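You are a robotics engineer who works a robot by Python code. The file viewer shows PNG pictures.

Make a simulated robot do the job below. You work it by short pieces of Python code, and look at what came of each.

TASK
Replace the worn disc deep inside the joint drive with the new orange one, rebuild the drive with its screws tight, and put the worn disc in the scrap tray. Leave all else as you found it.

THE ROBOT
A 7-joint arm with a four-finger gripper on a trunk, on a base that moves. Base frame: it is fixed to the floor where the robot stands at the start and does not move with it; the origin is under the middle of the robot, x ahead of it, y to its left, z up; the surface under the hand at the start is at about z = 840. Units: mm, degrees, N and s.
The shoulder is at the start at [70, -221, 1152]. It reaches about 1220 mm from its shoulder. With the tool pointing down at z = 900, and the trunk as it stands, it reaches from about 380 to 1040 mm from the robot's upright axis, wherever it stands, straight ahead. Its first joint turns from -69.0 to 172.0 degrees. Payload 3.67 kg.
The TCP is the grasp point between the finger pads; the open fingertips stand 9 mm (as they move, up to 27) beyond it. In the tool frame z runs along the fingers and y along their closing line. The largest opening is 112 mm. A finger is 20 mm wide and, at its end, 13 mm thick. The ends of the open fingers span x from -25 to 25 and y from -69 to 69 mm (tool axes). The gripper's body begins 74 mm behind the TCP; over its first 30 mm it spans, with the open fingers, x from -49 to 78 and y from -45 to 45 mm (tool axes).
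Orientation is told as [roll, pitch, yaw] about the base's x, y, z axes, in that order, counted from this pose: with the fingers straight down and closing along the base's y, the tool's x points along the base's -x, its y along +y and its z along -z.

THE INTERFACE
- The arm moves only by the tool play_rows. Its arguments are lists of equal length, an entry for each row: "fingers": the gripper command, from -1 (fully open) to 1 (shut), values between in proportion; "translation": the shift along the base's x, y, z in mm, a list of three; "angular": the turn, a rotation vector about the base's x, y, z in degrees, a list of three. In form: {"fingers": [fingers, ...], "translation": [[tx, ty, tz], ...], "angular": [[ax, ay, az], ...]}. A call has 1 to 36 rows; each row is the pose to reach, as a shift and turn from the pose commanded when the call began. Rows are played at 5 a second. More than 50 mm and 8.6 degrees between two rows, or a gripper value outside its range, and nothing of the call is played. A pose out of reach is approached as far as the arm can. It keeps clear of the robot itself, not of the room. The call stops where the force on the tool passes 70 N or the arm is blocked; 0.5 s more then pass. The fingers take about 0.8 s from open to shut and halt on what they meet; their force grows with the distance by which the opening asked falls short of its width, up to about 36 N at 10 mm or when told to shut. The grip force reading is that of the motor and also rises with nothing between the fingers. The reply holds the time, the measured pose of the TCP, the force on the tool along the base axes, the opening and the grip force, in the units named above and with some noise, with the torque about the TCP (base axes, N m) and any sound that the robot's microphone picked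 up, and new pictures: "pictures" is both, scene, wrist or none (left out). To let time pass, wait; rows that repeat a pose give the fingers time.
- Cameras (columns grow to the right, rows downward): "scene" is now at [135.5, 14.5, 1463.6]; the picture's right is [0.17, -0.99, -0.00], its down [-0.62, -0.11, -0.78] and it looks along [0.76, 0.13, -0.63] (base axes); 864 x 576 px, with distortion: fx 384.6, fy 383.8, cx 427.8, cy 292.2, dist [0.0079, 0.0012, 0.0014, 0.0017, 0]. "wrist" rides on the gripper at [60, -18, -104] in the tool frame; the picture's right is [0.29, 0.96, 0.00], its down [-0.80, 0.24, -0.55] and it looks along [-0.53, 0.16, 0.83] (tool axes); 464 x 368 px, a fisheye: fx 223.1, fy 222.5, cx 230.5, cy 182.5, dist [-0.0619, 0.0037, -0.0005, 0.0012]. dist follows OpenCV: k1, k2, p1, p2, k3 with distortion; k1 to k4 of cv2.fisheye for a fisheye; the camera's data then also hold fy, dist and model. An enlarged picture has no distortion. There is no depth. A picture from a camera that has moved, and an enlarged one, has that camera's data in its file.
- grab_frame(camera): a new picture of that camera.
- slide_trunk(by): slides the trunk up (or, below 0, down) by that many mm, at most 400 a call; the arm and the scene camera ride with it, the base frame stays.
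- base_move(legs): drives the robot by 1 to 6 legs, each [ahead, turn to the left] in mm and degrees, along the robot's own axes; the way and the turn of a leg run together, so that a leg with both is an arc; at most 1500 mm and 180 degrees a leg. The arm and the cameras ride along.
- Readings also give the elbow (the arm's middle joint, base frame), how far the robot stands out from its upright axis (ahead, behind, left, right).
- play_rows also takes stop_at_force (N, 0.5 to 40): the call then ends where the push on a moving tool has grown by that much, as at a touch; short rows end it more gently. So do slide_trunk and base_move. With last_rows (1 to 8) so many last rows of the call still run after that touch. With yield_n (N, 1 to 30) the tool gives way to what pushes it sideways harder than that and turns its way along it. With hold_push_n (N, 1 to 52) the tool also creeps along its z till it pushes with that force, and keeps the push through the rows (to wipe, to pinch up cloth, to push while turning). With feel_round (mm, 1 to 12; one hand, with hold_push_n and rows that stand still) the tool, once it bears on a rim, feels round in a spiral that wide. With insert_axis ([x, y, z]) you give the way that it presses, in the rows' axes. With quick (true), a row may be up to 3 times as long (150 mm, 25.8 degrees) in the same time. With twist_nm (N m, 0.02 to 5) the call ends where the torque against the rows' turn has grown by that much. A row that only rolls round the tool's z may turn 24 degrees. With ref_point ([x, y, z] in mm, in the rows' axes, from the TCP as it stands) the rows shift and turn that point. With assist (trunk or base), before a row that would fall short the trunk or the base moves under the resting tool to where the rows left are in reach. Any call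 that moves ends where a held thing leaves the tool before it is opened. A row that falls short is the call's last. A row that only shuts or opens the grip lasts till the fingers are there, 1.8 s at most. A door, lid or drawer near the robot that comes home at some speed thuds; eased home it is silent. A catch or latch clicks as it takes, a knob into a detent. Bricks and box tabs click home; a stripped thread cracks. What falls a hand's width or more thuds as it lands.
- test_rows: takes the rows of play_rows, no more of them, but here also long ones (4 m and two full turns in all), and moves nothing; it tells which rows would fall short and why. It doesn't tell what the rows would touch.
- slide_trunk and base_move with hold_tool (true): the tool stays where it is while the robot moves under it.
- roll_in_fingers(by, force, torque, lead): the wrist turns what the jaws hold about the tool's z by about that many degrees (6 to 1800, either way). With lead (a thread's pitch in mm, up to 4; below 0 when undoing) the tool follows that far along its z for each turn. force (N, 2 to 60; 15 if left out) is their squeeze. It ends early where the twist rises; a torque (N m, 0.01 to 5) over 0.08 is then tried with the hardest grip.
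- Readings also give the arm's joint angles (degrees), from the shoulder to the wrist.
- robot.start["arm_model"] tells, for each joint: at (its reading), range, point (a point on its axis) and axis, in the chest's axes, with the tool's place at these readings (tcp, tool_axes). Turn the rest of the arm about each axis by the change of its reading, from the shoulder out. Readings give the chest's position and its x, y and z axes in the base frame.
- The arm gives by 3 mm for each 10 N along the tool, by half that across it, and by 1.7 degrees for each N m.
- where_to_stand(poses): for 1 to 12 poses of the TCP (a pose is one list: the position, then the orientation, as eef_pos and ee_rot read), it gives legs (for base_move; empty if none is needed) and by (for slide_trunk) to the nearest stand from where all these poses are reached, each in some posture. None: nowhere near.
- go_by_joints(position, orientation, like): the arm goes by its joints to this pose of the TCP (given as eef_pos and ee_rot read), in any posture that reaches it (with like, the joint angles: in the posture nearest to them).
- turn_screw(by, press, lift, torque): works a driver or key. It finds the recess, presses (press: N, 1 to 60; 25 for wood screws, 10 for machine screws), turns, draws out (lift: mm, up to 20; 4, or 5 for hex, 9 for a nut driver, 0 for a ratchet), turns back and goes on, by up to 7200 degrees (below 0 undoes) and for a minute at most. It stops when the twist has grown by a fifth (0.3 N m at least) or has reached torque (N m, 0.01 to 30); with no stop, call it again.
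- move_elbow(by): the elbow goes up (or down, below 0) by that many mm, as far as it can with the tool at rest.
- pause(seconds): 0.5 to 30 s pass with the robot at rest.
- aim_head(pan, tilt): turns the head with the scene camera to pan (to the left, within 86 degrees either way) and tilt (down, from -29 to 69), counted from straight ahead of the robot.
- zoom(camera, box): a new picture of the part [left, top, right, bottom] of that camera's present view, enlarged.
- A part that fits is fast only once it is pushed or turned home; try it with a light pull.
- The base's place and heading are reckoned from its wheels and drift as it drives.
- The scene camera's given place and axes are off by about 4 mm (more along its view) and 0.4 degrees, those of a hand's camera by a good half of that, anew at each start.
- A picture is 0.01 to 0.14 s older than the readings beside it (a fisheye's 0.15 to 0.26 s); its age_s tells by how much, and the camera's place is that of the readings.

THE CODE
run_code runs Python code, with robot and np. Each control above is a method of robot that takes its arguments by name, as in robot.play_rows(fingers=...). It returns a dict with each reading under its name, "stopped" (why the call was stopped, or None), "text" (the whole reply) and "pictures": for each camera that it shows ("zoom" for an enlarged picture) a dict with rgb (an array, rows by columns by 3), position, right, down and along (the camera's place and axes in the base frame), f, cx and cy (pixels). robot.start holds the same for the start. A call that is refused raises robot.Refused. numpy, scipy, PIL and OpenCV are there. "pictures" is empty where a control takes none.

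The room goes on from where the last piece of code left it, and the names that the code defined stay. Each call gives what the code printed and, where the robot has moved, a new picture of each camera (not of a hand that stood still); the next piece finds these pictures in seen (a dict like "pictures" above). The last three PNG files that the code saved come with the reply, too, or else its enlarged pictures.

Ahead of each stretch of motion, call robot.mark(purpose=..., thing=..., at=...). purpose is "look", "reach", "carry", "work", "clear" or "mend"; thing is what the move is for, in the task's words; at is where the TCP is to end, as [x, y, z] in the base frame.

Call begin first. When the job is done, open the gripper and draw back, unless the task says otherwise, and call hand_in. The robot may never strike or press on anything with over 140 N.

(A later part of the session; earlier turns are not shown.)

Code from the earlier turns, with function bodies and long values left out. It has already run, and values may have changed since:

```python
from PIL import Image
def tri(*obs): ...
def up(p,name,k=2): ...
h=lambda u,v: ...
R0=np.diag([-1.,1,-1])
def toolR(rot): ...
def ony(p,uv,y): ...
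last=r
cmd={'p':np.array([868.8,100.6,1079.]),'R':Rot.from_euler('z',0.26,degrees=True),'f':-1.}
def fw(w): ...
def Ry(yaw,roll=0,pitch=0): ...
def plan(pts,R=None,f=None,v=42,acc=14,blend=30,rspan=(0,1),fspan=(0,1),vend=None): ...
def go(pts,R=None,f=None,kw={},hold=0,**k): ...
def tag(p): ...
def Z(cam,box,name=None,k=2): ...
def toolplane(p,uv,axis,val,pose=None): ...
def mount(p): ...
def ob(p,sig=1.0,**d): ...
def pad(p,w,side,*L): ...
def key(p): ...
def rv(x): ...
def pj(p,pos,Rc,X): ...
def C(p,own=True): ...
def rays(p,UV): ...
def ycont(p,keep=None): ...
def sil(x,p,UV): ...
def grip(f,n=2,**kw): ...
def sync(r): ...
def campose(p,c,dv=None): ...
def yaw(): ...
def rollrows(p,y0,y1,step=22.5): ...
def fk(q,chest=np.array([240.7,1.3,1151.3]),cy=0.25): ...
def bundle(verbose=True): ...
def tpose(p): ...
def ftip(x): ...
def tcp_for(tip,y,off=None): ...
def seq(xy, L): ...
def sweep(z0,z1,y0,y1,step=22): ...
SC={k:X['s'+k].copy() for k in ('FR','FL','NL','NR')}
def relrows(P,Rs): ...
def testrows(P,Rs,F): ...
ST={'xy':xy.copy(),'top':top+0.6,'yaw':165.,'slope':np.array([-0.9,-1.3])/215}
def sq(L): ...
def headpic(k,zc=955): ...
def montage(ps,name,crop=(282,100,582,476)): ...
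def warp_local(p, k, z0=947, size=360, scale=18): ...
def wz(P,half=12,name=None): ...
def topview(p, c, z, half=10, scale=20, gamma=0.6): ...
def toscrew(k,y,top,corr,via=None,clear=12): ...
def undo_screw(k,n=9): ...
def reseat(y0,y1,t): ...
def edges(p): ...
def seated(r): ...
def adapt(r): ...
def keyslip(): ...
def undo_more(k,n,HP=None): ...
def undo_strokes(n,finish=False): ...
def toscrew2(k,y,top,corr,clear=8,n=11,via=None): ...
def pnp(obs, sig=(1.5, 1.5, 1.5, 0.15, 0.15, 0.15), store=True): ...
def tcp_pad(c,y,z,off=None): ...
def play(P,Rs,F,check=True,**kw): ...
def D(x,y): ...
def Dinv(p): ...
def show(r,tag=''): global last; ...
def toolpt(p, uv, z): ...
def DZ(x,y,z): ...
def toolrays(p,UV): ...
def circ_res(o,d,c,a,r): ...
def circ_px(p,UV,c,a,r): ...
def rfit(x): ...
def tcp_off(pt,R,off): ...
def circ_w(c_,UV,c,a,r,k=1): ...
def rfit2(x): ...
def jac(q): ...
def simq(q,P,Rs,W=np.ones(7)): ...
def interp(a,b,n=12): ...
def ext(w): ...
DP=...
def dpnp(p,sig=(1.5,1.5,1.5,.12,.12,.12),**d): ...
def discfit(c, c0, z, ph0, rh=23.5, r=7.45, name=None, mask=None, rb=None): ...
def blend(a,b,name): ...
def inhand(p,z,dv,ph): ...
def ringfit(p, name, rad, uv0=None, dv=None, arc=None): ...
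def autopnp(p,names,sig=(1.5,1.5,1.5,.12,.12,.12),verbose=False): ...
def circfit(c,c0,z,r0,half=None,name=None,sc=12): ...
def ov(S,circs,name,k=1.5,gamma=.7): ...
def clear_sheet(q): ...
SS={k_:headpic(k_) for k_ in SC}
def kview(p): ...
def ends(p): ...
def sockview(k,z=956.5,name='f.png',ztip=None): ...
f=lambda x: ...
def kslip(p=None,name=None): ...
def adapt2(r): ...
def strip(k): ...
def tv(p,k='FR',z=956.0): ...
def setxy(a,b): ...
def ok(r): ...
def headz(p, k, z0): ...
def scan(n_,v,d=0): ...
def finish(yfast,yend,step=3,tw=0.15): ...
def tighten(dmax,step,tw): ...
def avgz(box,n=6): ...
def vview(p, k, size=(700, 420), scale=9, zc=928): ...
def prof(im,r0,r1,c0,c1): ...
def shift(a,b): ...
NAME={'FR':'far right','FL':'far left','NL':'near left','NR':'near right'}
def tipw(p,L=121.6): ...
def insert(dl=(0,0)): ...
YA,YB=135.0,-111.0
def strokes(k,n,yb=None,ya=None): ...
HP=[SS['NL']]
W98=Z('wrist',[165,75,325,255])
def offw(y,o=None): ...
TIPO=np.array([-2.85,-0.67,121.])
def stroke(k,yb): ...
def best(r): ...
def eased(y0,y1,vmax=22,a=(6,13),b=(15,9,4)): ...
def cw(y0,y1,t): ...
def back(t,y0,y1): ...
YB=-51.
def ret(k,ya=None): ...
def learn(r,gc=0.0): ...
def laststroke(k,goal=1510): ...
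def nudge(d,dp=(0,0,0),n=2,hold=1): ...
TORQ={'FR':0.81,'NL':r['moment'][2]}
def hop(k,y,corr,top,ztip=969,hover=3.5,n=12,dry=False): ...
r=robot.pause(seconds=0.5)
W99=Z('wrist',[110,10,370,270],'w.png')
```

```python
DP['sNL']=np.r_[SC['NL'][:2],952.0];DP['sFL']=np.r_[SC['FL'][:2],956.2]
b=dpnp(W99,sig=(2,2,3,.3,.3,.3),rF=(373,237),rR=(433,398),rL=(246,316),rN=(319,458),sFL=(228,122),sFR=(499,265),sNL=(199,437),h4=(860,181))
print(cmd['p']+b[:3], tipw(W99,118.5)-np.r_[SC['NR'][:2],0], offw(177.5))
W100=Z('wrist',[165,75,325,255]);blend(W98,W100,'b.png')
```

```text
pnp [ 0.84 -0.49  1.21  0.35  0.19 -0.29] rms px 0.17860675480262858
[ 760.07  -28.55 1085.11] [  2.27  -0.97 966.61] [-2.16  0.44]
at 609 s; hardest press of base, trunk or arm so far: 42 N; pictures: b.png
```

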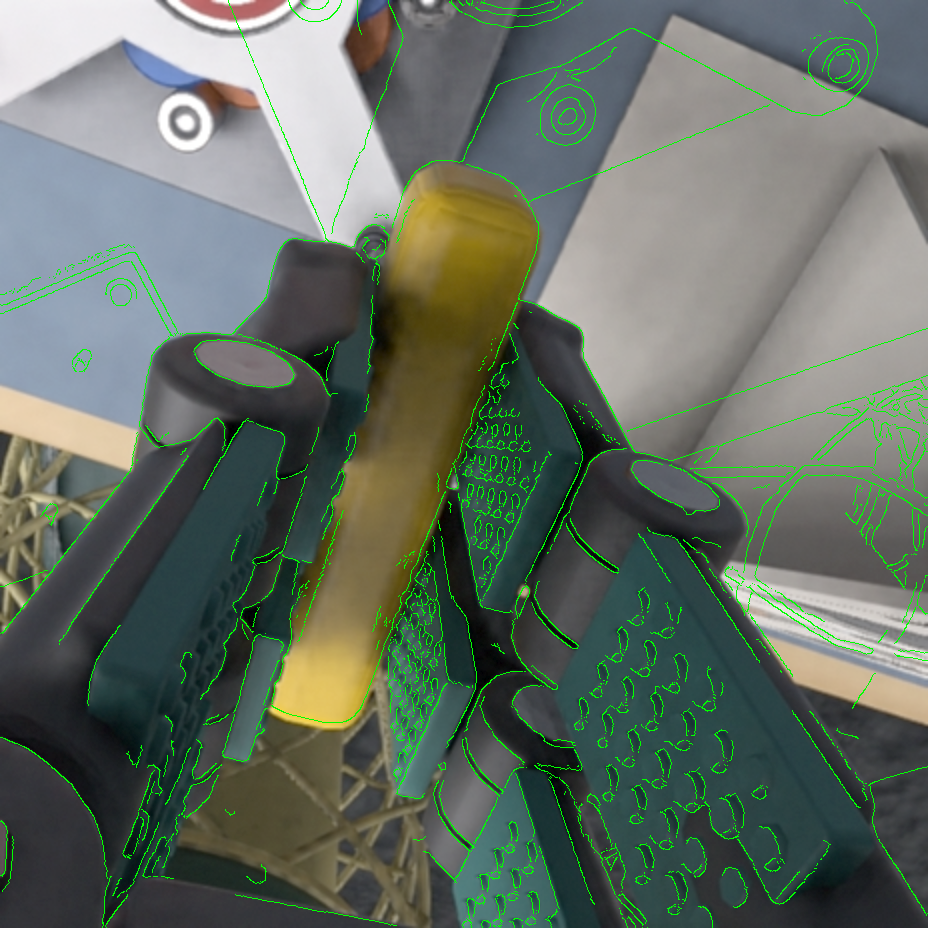

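```python
ST['top']=t=952.4;q=cmd['p'][:2]+[-0.1,0.85]
P=[np.r_[q,t+121+d] for d in (7,3.5,1,-1.8,-4.2)]
r=play(P,[cmd['R']]*5,[1]*5)
sockview('NR',z=956.2);print(best(r))
```

```text
t 610.2 cmd [ 759.13  -27.2  1069.2 ] [  0.    0.  177.5] err [ 1.77 -0.6   5.7 ] rot [-0.3, 0.0, 177.5] F [-0.7, -0.7, 15.6] M [-0.05, 0.08, 0.0] w 16.0 g 35.6 q1,6,7 [126.1, -75.1, -93.4] elbow [679.0, -490.2, 1404.0]
[758.67 -27.49]
at 610 s; hardest press of base, trunk or arm so far: 42 N; pictures: scene, wrist, f.png
```

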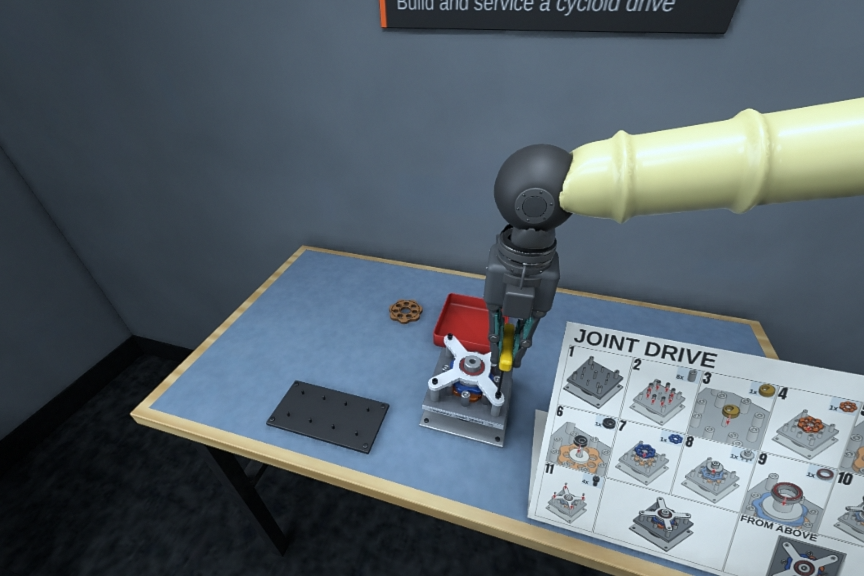

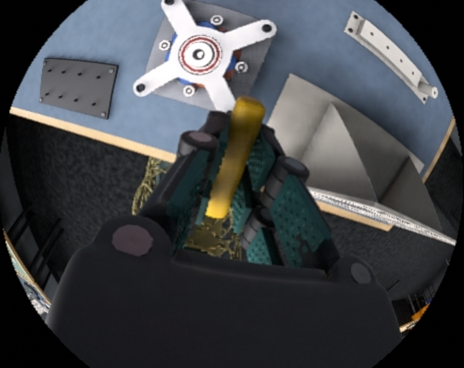

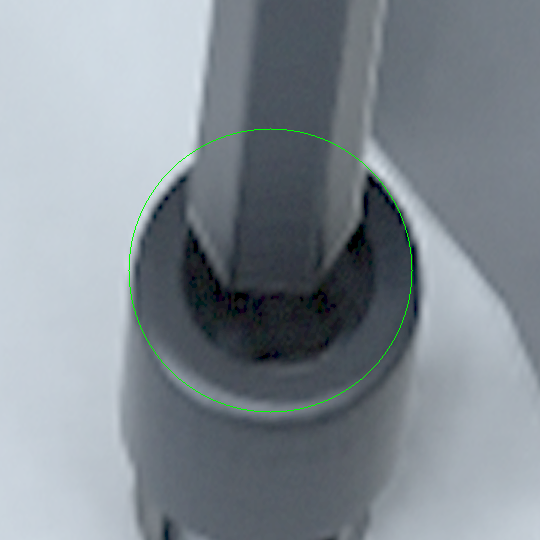

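```python
robot.mark(purpose='mend',thing='near right screw',at=[757.3,-27.3,1070])
ST['top']=t=953.0;p0=cmd['p'].copy();q=p0[:2]+[-1.85,-0.05]
P=[np.r_[p0[:2],t+121+.7],np.r_[q,t+121+2.2],np.r_[q,t+121+1.2],np.r_[q,t+121-2],np.r_[q,t+121-4.2]]
r=play(P,[cmd['R']]*5,[1]*5)
sockview('NR',z=956.2);print(best(r),best(r)-SC['NR'][:2])
```

```text
t 611.4 cmd [ 757.28  -27.25 1069.8 ] [  0.    0.  177.5] err [ 1.32 -0.45  1.5 ] rot [-0.3, -0.1, 177.6] F [0.1, 0.0, 5.0] M [0.03, 0.08, 0.0] w 16.0 g 36.0 q1,6,7 [126.1, -74.7, -93.3] elbow [679.3, -491.7, 1401.3]
[756.82 -27.08] [-0.6  -0.24]
at 611 s; hardest press of base, trunk or arm so far: 42 N; pictures: scene, wrist, f.png
```

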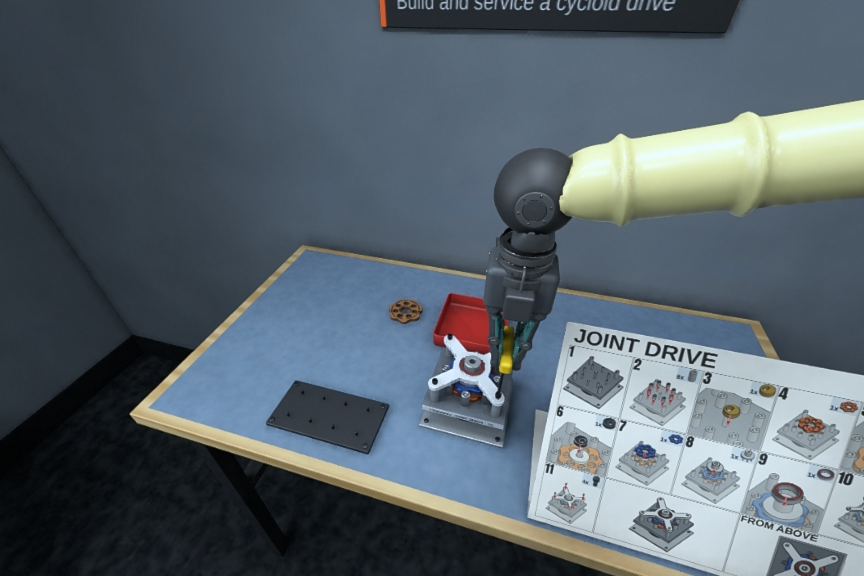

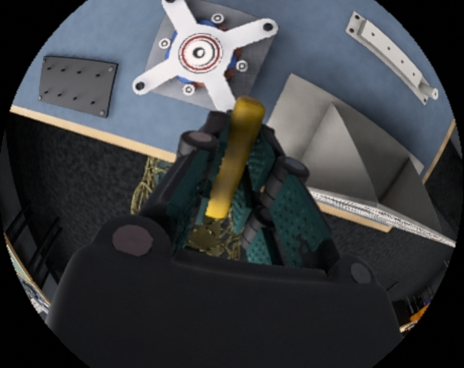

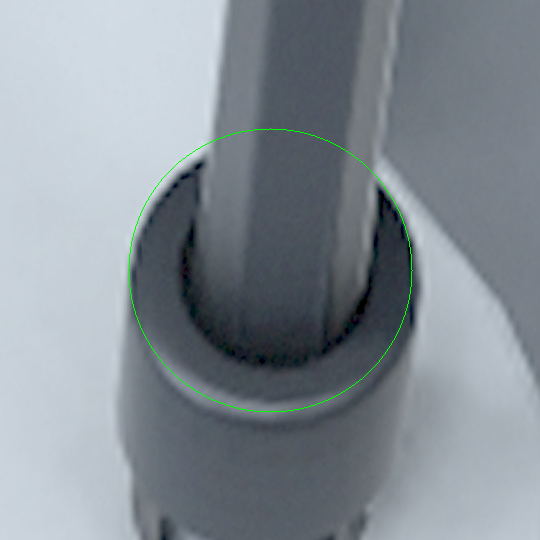

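```python
robot.mark(purpose='work',thing='near right screw',at=[757,-27,1066])
TIPO[:2]=[-0.2,-0.45];ST['xy']=best(r)+offw(177.5);bA=best(r);HP=[SS['NR']]
L,t=cw(177.5,YB,ST['top']);r=play(*sq(L));ST['ang']=177.5-YB-6;ST['top']=t;ST['yaw']=YB;bB=best(r)
def solve2(bA,yA,bB,yB):
    M=(Ry(yA).as_matrix()@R0)[:2,:2]-(Ry(yB).as_matrix()@R0)[:2,:2];o=np.linalg.solve(M,bB-bA);return o,bA+offw(yA,o)
o,c0=solve2(bA,177.5,bB,YB);print(o,c0-SC['NR'][:2],kslip())
```

```text
t 614.6 cmd [ 756.86  -26.18 1068.88] [  0.   0. -51.] err [1.04 0.28 2.22] rot [-0.1, 0.2, -51.3] F [-0.4, -0.6, 7.4] M [0.0, 0.03, 0.0] w 16.0 g 36.1 q1,6,7 [159.4, -42.7, 101.5] elbow [521.5, -283.4, 1621.2]
[-0.28 -0.41] [-0.87  0.18] (168, 722, 8.6)
at 615 s; hardest press of base, trunk or arm so far: 42 N; pictures: scene, wrist, 1076_zoom.png
```

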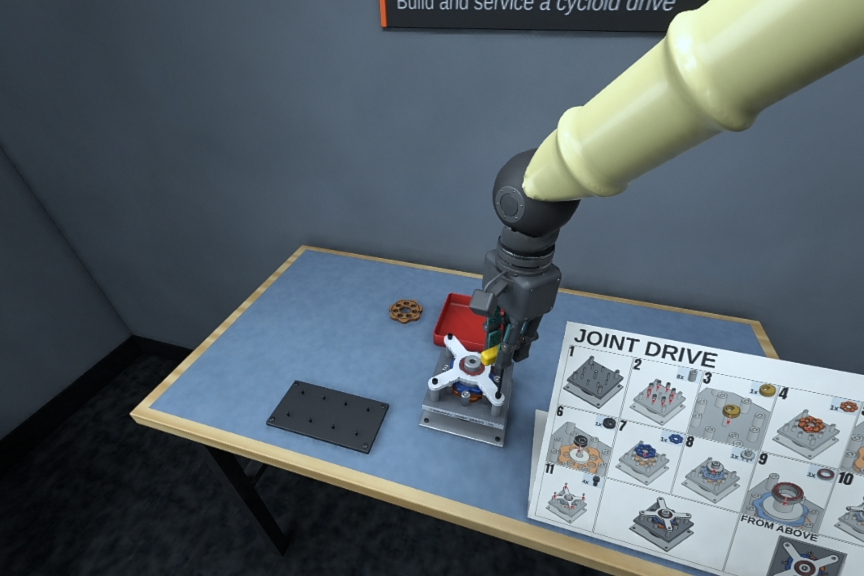

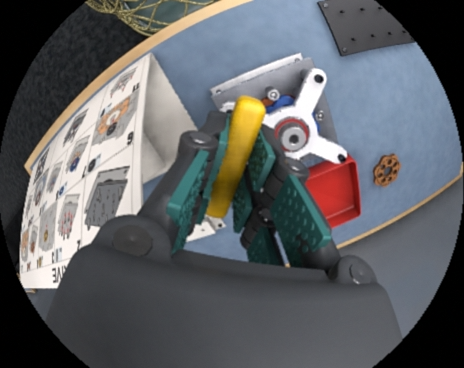

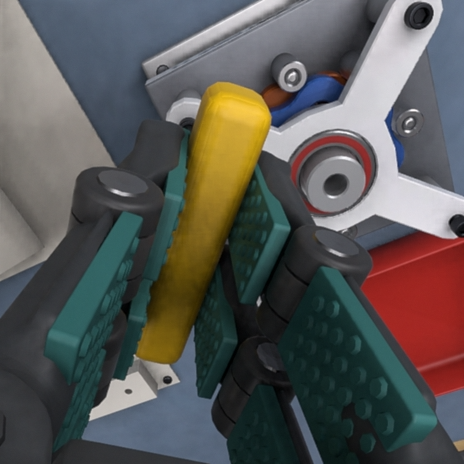

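```python
TIPO[:2]=o;ST['xy']=c0;ST['ins']=np.array([-0.1,-0.3]);ST['top']+=0.25
good=ret('NR')
for i in range(3):
    if not good: break
    stroke('NR',YB);good=ret('NR')
strip('NR');print(ST,kslip())
```

```text
t 617.9 cmd [ 756.36  -27.45 1069.43] [  0.   0. 135.] err [ 0.54 -1.15  1.77] rot [-0.3, -0.1, 134.7] F [-0.6, -0.2, 5.3] M [0.03, 0.05, -0.01] w 16.0 g 35.6 q1,6,7 [131.0, -70.4, -52.3] elbow [666.2, -483.3, 1433.1]
t 620.7 cmd [ 756.69  -26.18 1068.69] [  0.   0. -51.] err [ 0.61 -1.42  0.81] rot [0.2, 0.1, -51.3] F [-0.6, -0.5, 5.1] M [0.05, 0.02, 0.01] w 16.0 g 35.6 q1,6,7 [158.8, -43.0, 103.3] elbow [527.6, -292.6, 1618.9]
    402.5 [ -0.41  -0.43 121.  ] [-0.88  0.22] 952.2289141414141
t 624.3 cmd [ 756.28  -27.43 1069.03] [  0.   0. 135.] err [ 0.32 -1.77  1.97] rot [-0.5, -0.1, 134.8] F [1.8, 1.7, 2.6] M [0.07, -0.21, -0.02] w 16.0 g 36.1 q1,6,7 [130.2, -70.9, -51.9] elbow [667.9, -483.0, 1428.8]
t 627.2 cmd [ 756.61  -26.03 1067.96] [  0.   0. -51.] err [0.59 0.93 2.54] rot [0.0, -0.2, -51.7] F [0.0, 1.0, 3.0] M [0.0, 0.03, 0.01] w 16.0 g 35.8 q1,6,7 [157.9, -43.9, 106.0] elbow [534.0, -300.8, 1611.9]
    582.5 [ -0.46  -0.4  121.  ] [-0.9   0.22] 951.2440656565656
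t 630.6 cmd [ 756.92  -27.24 1068.04] [  0.   0. 135.] err [-0.02 -1.26  1.36] rot [-0.3, -0.1, 134.8] F [-0.4, -0.3, 3.8] M [-0.04, 0.1, 0.01] w 16.0 g 35.7 q1,6,7 [129.5, -71.5, -51.5] elbow [668.3, -480.8, 1429.1]
t 633.5 cmd [ 756.53  -26.02 1067.12] [  0.   0. -51.] err [0.57 0.52 1.08] rot [-0.2, -0.4, -50.9] F [-0.3, -0.1, 2.7] M [-0.02, 0.05, 0.03] w 16.0 g 35.0 q1,6,7 [157.0, -44.9, 107.3] elbow [537.8, -311.2, 1609.8]
    762.5 [ -0.5   -0.33 121.  ] [-0.94  0.2 ] 950.368308080808
t 637.0 cmd [ 756.68  -27.35 1067.17] [  0.   0. 135.] err [ 0.52 -0.75  4.13] rot [-0.5, -0.1, 134.9] F [1.1, 0.5, 8.0] M [0.06, -0.15, -0.01] w 16.0 g 35.7 q1,6,7 [128.9, -72.2, -51.3] elbow [669.1, -486.9, 1420.7]
{'xy': array([756.48, -26.64]), 'top': 950.7561868686868, 'yaw': 135.0, 'slope': array([0., 0.]), 'ang': 762.5, 'ins': array([0.51, 0.05])} (186, 724, 8.1)
at 637 s; hardest press of base, trunk or arm so far: 42 N; pictures: scene, wrist, a1.png
```

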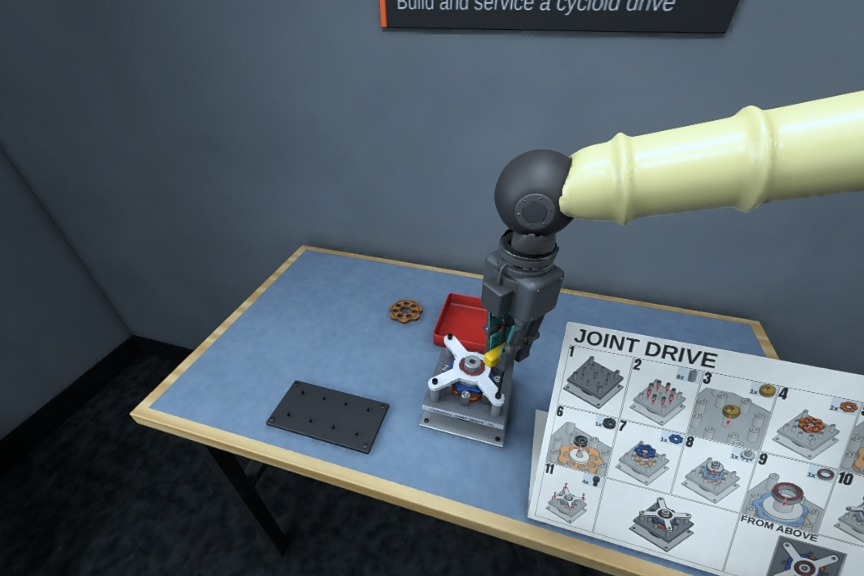

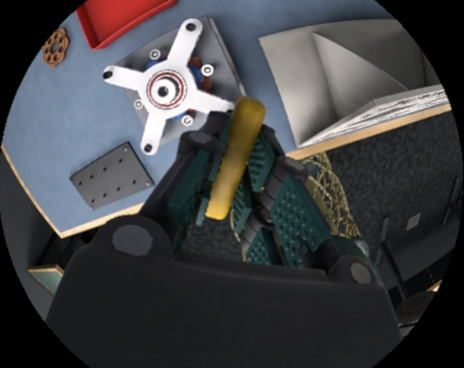

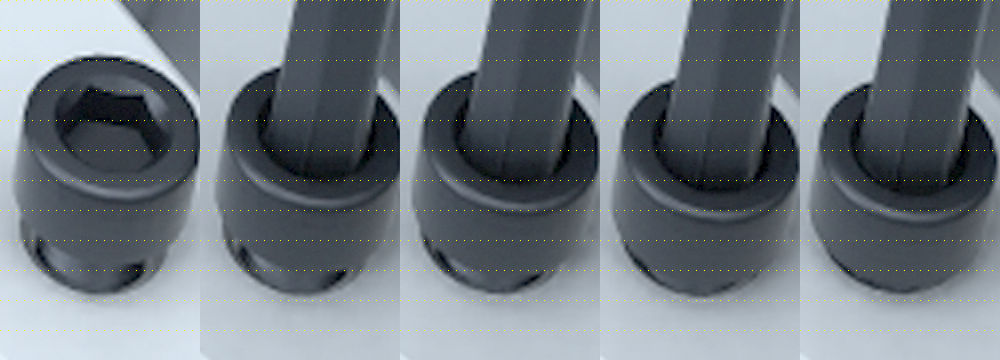

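```python
def tv(p,k,z): return topview(C(p),SC[k],z,half=7,scale=35,gamma=1).astype(float)
Image.fromarray(np.hstack([f(tv(HP[-2],'NR',954.6)),f(tv(HP[-1],'NR',954.1))])).save('f.png')
def collar(p,k):
    return vview(p,k,(700,300),scale=7,zc=990)
Image.fromarray(np.hstack([collar(p,'NR') for p in HP[-3:]])).save('f2.png')
```

```text
at 637 s; hardest press of base, trunk or arm so far: 42 N; pictures: f.png, f2.png
```

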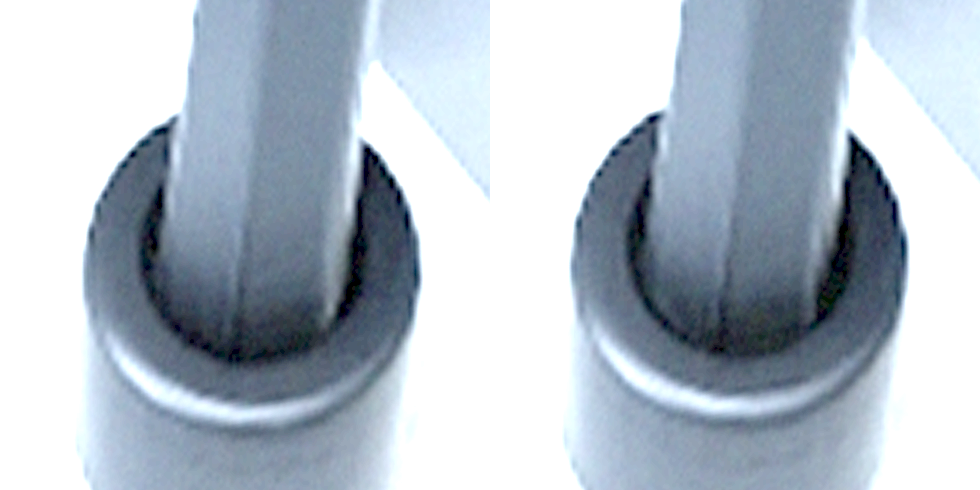

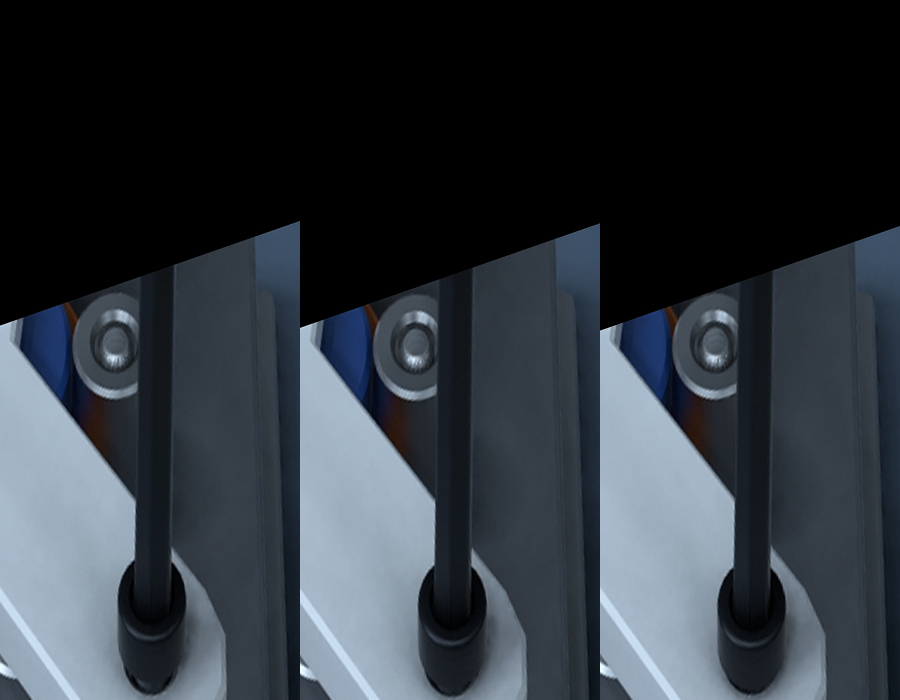

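```python
ST['ins']=np.array([0.35,-0.05])
for i in range(3):
    stroke('NR',YB);good=ret('NR')
    if not good: break
if good:
    r=laststroke('NR',1518);HP.append(headpic('NR'));TORQ['NR']=r['moment'][2]
strip('NR');print(ST,kslip())
```

```text
t 639.6 cmd [ 756.42  -26.05 1066.76] [  0.   0. -51.] err [ 0.48 -0.05  0.74] rot [0.1, 0.2, -51.2] F [1.2, 1.2, 3.4] M [0.07, -0.09, 0.03] w 16.0 g 35.9 q1,6,7 [156.2, -45.3, 108.7] elbow [543.8, -323.2, 1605.5]
    942.5 [ -0.49  -0.48 121.  ] [-0.88  0.25] 950.0864898989898
t 643.0 cmd [ 756.9   -27.33 1066.89] [  0.   0. 135.] err [ 0.3  -0.87  4.01] rot [-0.2, -0.1, 135.0] F [0.2, 0.6, 8.5] M [0.07, 0.06, 0.01] w 16.0 g 36.6 q1,6,7 [128.2, -73.0, -51.4] elbow [672.6, -486.9, 1416.3]
NOT SEATED
{'xy': array([756.54, -26.59]), 'top': 950.0864898989898, 'yaw': 135.0, 'slope': array([0., 0.]), 'ang': 942.5, 'ins': array([ 0.35, -0.05])} (184, 730, 6.8)
at 643 s; hardest press of base, trunk or arm so far: 42 N; pictures: scene, wrist, a1.png
```

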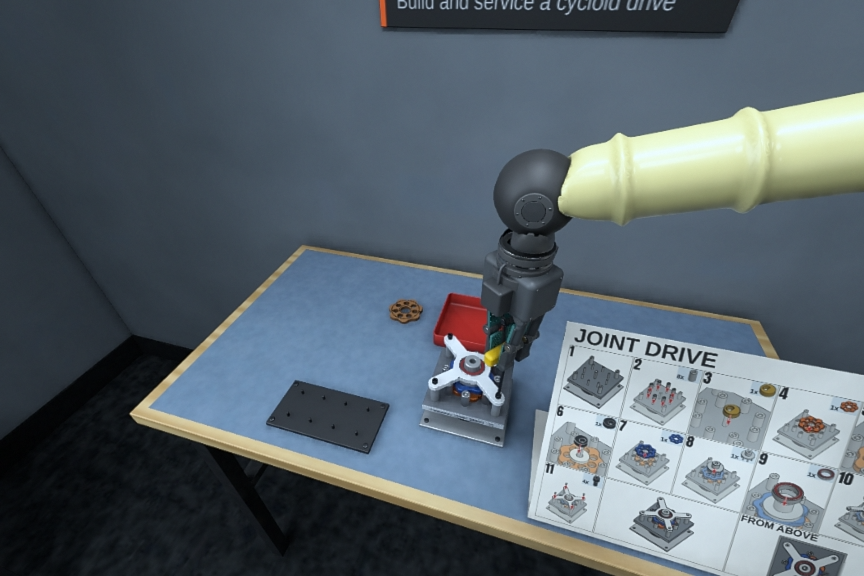

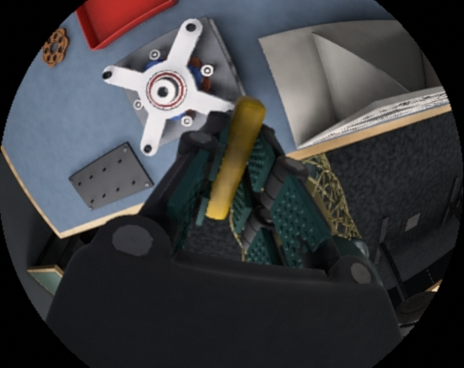

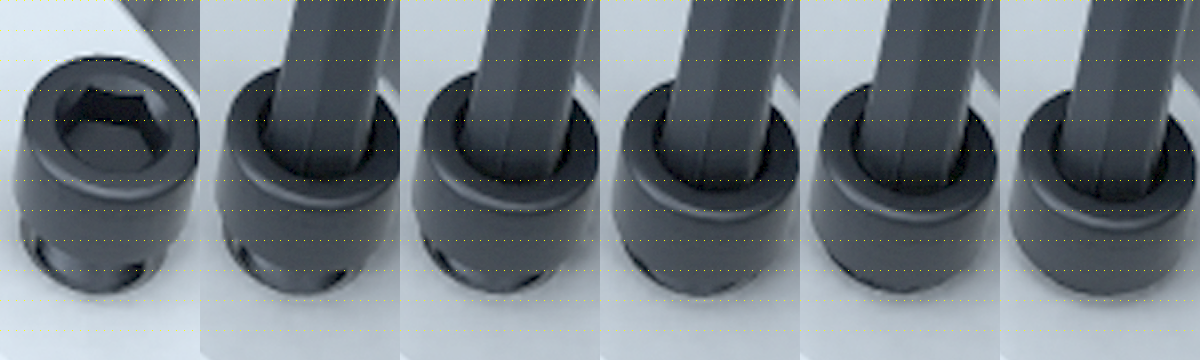

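```python
Image.fromarray(np.vstack([headz(SS['NR'],'NR',956.1),headz(HP[-1],'NR',953.5)])).save('f.png')
stroke('NR',YB);HP.append(headpic('NR'))
Image.fromarray(headz(HP[-1],'NR',953.0)).save('f2.png');print(kslip())
```

```text
t 645.9 cmd [ 756.61  -25.9  1066.09] [  0.   0. -51.] err [ 0.09 -1.1   0.71] rot [0.3, 0.0, -51.3] F [0.5, 1.5, 3.8] M [0.14, 0.06, -0.01] w 16.0 g 35.7 q1,6,7 [155.3, -45.9, 110.7] elbow [553.4, -329.2, 1602.6]
    1122.5 [ -0.86  -0.54 121.  ] [-0.92  0.35] 949.4652777777777
(166, 726, 7.7)
at 646 s; hardest press of base, trunk or arm so far: 42 N; pictures: scene, wrist, f.png, f2.png
```

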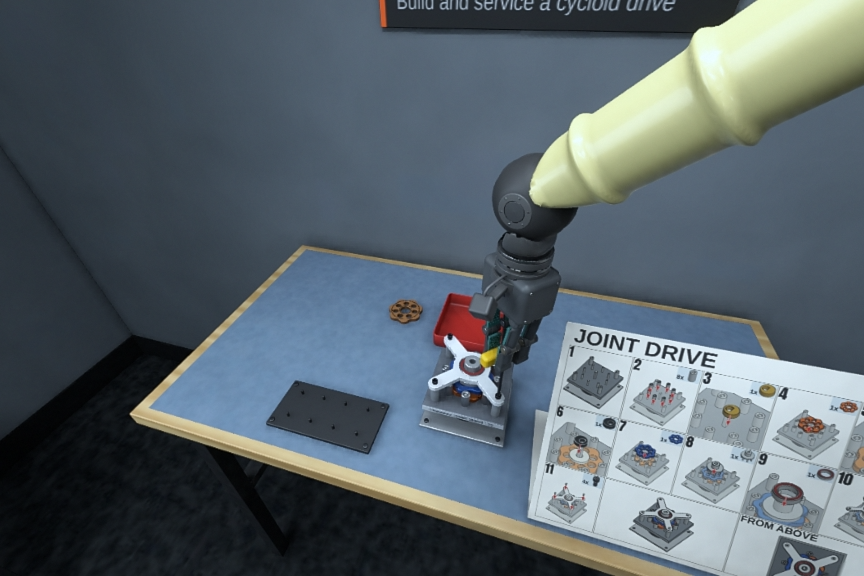

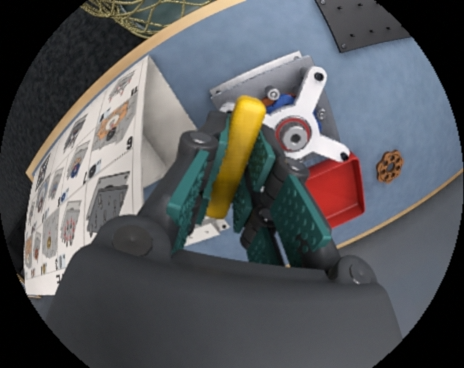

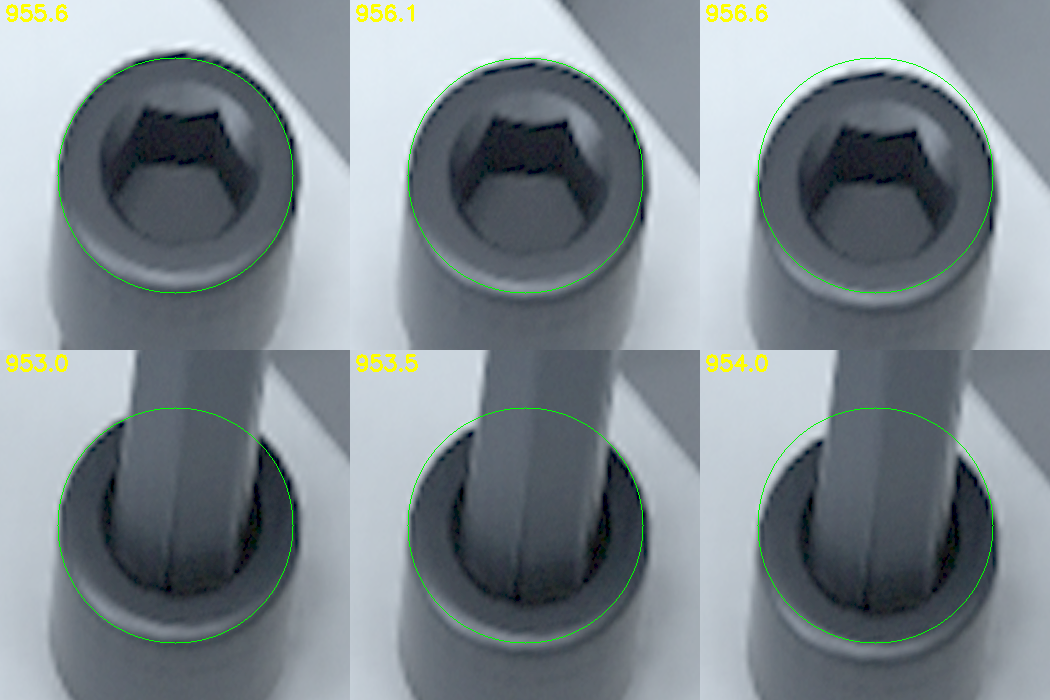

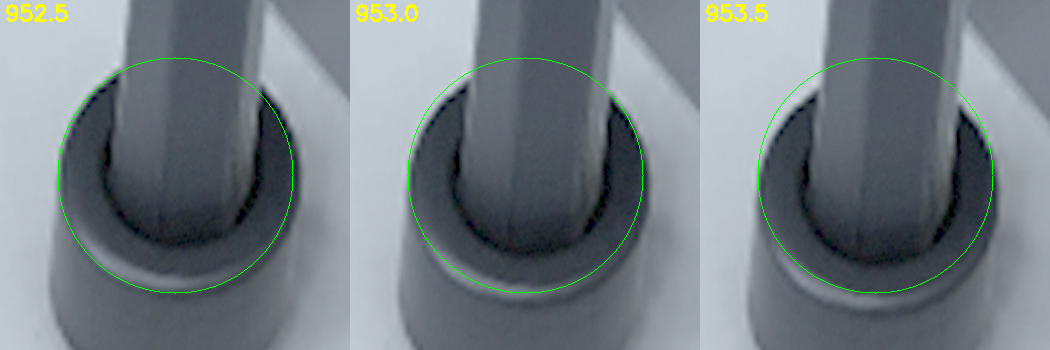

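```python
def ret(k,ya=None,lim=9.3):
    ya=YA if ya is None else ya
    P,Rs,F=sq(back(ST['top'],ST['yaw'],ya));n=len(P)
    for i,w in zip(range(n-7,n),(.3,.7,1,1,1,1,1)): P[i]=P[i]+np.r_[ST['ins']*w,0]
    r=play(P,Rs,F);ST['yaw']=ya;HP.append(headpic(k));fz=r['contact_force'][2]
    s=r['stopped'] is None and fz<7.5 and r['elbow'][2]>1340
    if s:
        ST['ins']=ST['ins']+0.35*(best(r)-cmd['p'][:2]);ST['top']+=0.3*(fz-4.8)/3.3
    else: print('NOT SEATED')
    return s
ST['ins']=np.array([0.3,0.15])
good=ret('NR',133.5)
if good:
    ST['ang']+=1.5;stroke('NR',YB);good=ret('NR',133.5)
if good:
    ST['ang']+=1.5;r=laststroke('NR',1518);HP.append(headpic('NR'));TORQ['NR']=r['moment'][2]
strip('NR');print(ST,kslip())
```

```text
t 649.1 cmd [ 757.    -27.34 1066.27] [  0.    0.  133.5] err [-0.6  -0.66  3.83] rot [-0.3, -0.1, 133.5] F [-0.2, 0.0, 9.1] M [0.01, 0.01, -0.01] w 16.0 g 35.9 q1,6,7 [127.3, -73.3, -49.4] elbow [677.8, -488.4, 1411.8]
NOT SEATED
{'xy': array([756.5 , -26.49]), 'top': 949.4652777777777, 'yaw': 133.5, 'slope': array([0., 0.]), 'ang': 1122.5, 'ins': array([0.3 , 0.15])} (184, 728, 7.3)
at 649 s; hardest press of base, trunk or arm so far: 42 N; pictures: scene, wrist, a1.png
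```

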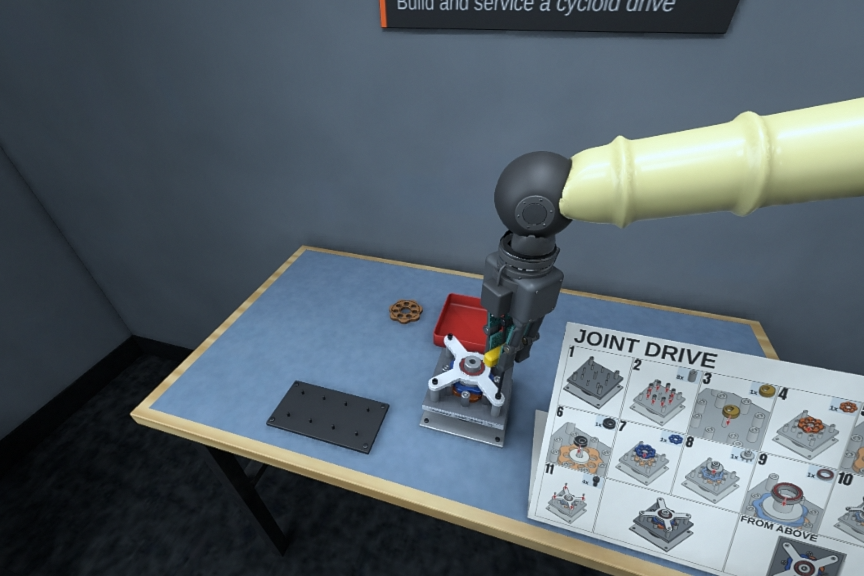

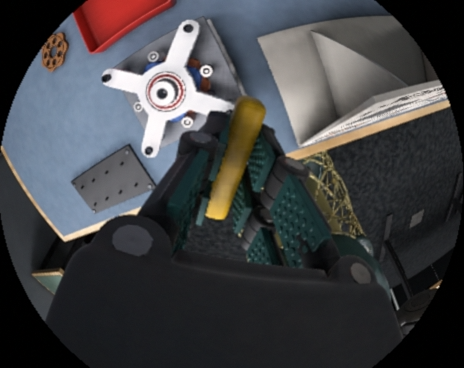

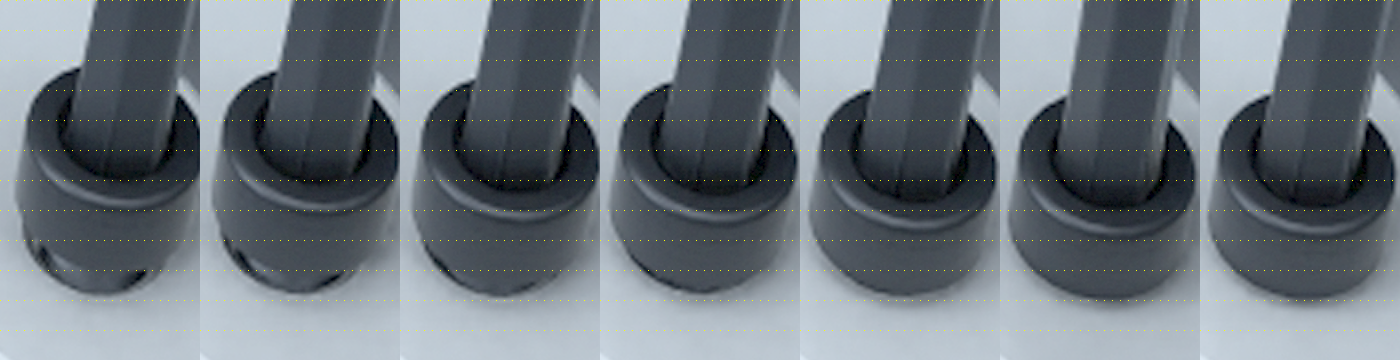

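```python
ST['ang']+=1.5;stroke('NR',YB)
P,Rs,F=sq(back(ST['top'],YB,135)[:-1]+[(ST['top']-3.5,133),(ST['top']-4.2,129)]);n=len(P)
for i,w in zip(range(n-8,n),(.3,.7,1,1,1,1,1,1)): P[i]=P[i]+np.r_[ST['ins']*w,0]
r=play(P,Rs,F);ST['yaw']=129;HP.append(headpic('NR'));strip('NR');print(ST,kslip())
```

```text
t 652.0 cmd [ 756.38  -25.48 1065.47] [  0.   0. -51.] err [0.52 0.28 0.63] rot [0.2, -0.1, -51.7] F [0.7, 0.2, 5.2] M [0.06, 0.0, 0.01] w 16.0 g 35.8 q1,6,7 [154.5, -46.9, 112.7] elbow [554.3, -334.5, 1594.3]
    1302.5 [ -0.98  -0.59 121.  ] [-0.92  0.39] 949.0179292929292
t 655.7 cmd [ 756.96  -27.44 1065.82] [  0.   0. 129.] err [ 0.24 -0.36  0.18] rot [-0.3, -0.1, 129.0] F [-0.9, 0.5, 3.4] M [0.0, 0.04, 0.03] w 16.0 g 35.9 q1,6,7 [127.4, -73.2, -44.8] elbow [674.1, -487.1, 1409.1]
{'xy': array([756.5 , -26.45]), 'top': 949.0179292929292, 'yaw': 129, 'slope': array([0., 0.]), 'ang': 1302.5, 'ins': array([0.3 , 0.15])} (184, 726, 7.7)
at 656 s; hardest press of base, trunk or arm so far: 42 N; pictures: scene, wrist, a1.png
```

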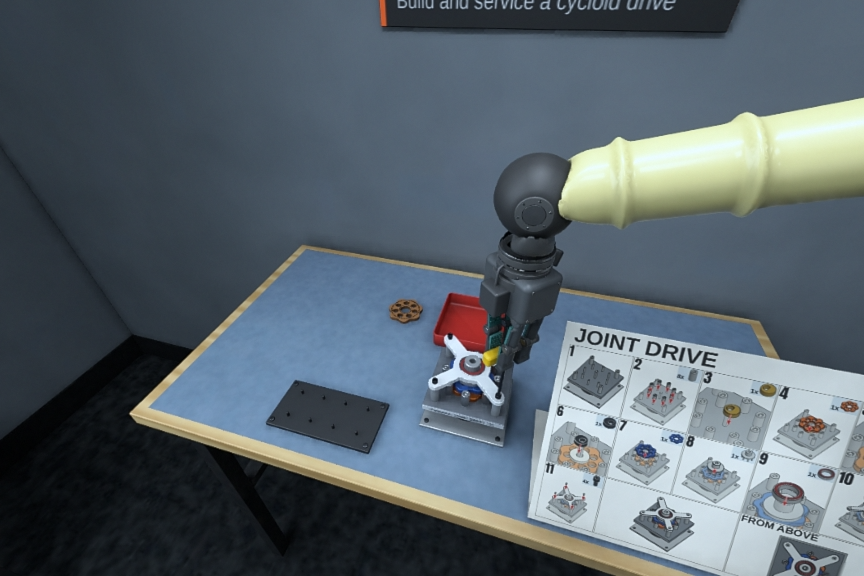

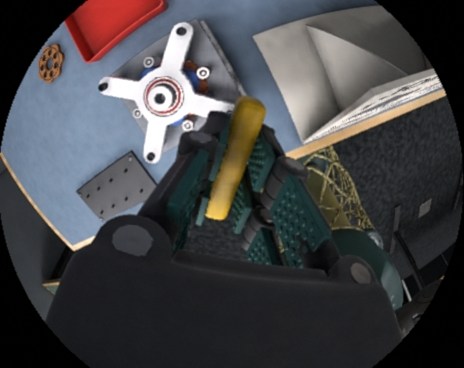

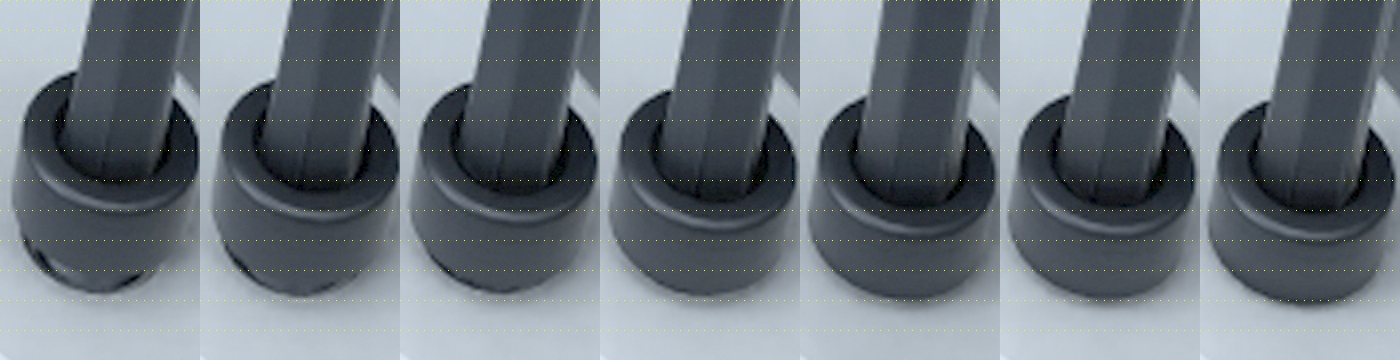

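```python
ST['ang']+=6
r=laststroke('NR',1519);HP.append(headpic('NR'));TORQ['NR']=r['moment'][2]
strip('NR');print(ST,kslip())
```

```text
t 662.4 cmd [ 757.05  -25.45 1064.82] [  0.    0.  -87.5] err [ 1.05 -0.95  1.18] rot [0.0, 0.0, -87.1] F [-0.2, -1.4, 4.1] M [0.27, 0.12, 0.55] w 16.3 g 36.0 q1,6,7 [158.5, -42.8, 138.8] elbow [528.7, -290.6, 1617.0]
1519.0
{'xy': array([756.5 , -26.45]), 'top': 949.0179292929292, 'yaw': np.float64(-87.5), 'slope': array([0., 0.]), 'ang': np.float64(1519.0), 'ins': array([0.3 , 0.15])} (168, 726, 7.7)
at 662 s; hardest press of base, trunk or arm so far: 42 N; pictures: scene, wrist, a1.png
```

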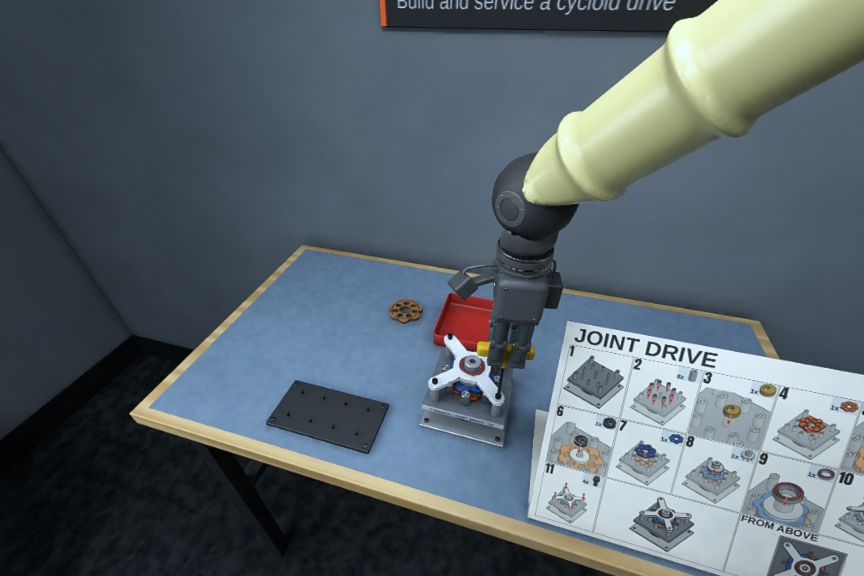

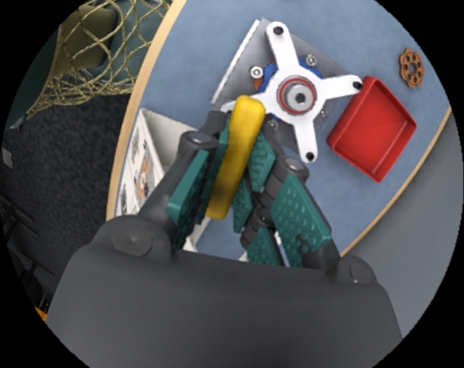

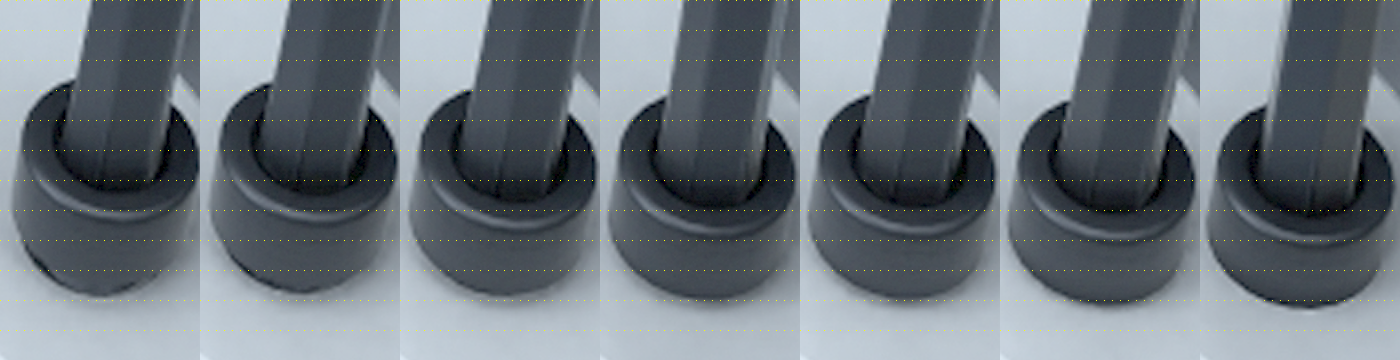

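```python
r=nudge(20,(0.2,-0.3,-0.2),n=4)
TORQ['NR']=r['moment'][2];print(TORQ,kslip())
hop('FL',156.5,(-0.5,0.2),952.7,dry=True)
```

```text
t 663.5 cmd [ 757.25  -25.75 1064.62] [   0.     0.  -107.5] err [ 0.55 -1.15  1.38] rot [0.1, 0.4, -106.1] F [0.0, -2.9, 3.8] M [0.25, 0.02, 1.04] w 16.3 g 35.8 q1,6,7 [161.0, -40.3, 151.3] elbow [510.7, -257.8, 1630.9]
{'FR': 0.81, 'NL': 0.83, 'NR': 1.04} (170, 726, 7.7)
[117.  24.  76. 108. -68. -81. -77.] (194, [754.0, -397.0, 1363.0]) 84
at 664 s; hardest press of base, trunk or arm so far: 42 N; pictures: scene, wrist, 1147_zoom.png
```

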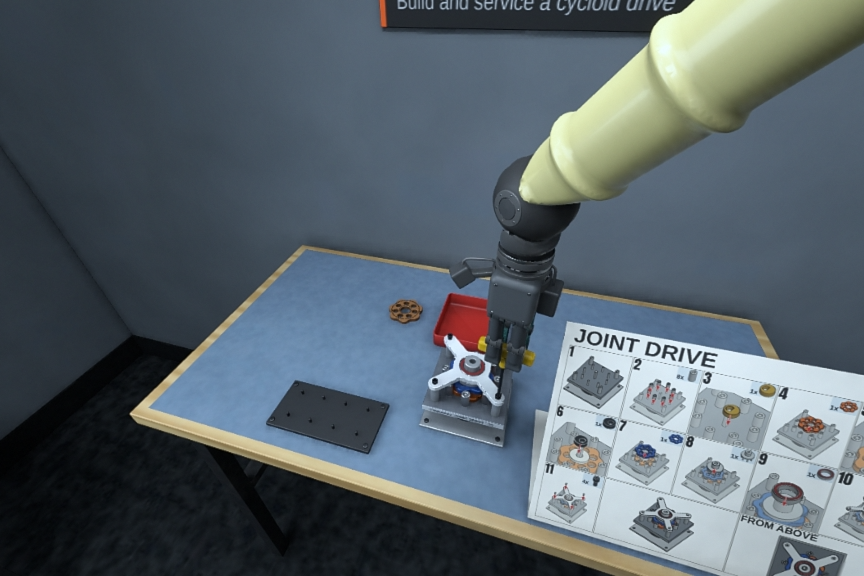

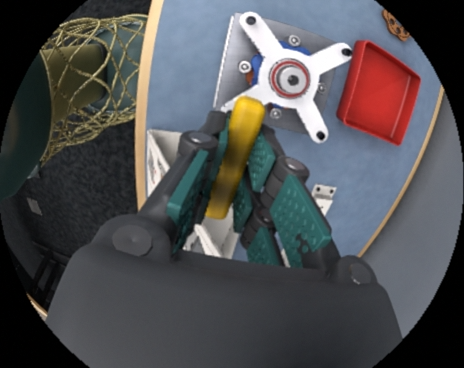

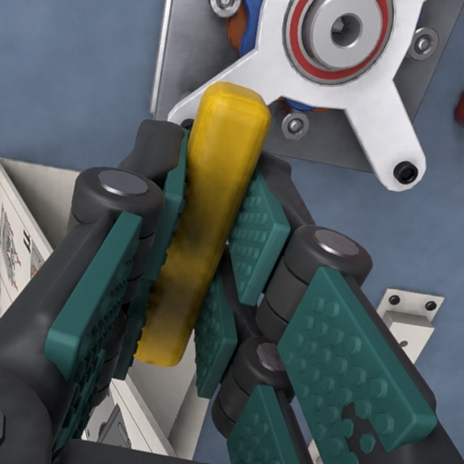

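```python
TIPO[:2]=[-0.5,-0.5];ST['ins']=np.array([-0.2,-0.2])
r=hop('FL',156.5,(-0.6,0.2),952.2,ztip=967,hover=3.5,n=14)
r=robot.pause(seconds=0.5)
W101=Z('wrist',[110,10,370,270],'w.png')
sockview('FL',z=956.2,ztip=959.7);print(kslip())
```

```text
[117.  24.  76. 108. -67. -80. -77.] (194, [753.0, -397.0, 1364.0]) 84
t 667.9 cmd [ 871.81   64.51 1076.7 ] [  0.    0.  156.5] err [ 0.39 -1.71 -1.4 ] rot [-0.1, -0.3, 156.3] F [-0.2, 0.1, -0.3] M [-0.01, -0.01, 0.0] w 15.9 g 35.9 q1,6,7 [116.8, -80.5, -76.9] elbow [750.9, -398.9, 1364.3]
(182, 732, 6.4)
at 668 s; hardest press of base, trunk or arm so far: 42 N; pictures: scene, wrist, w.png, f.png
```

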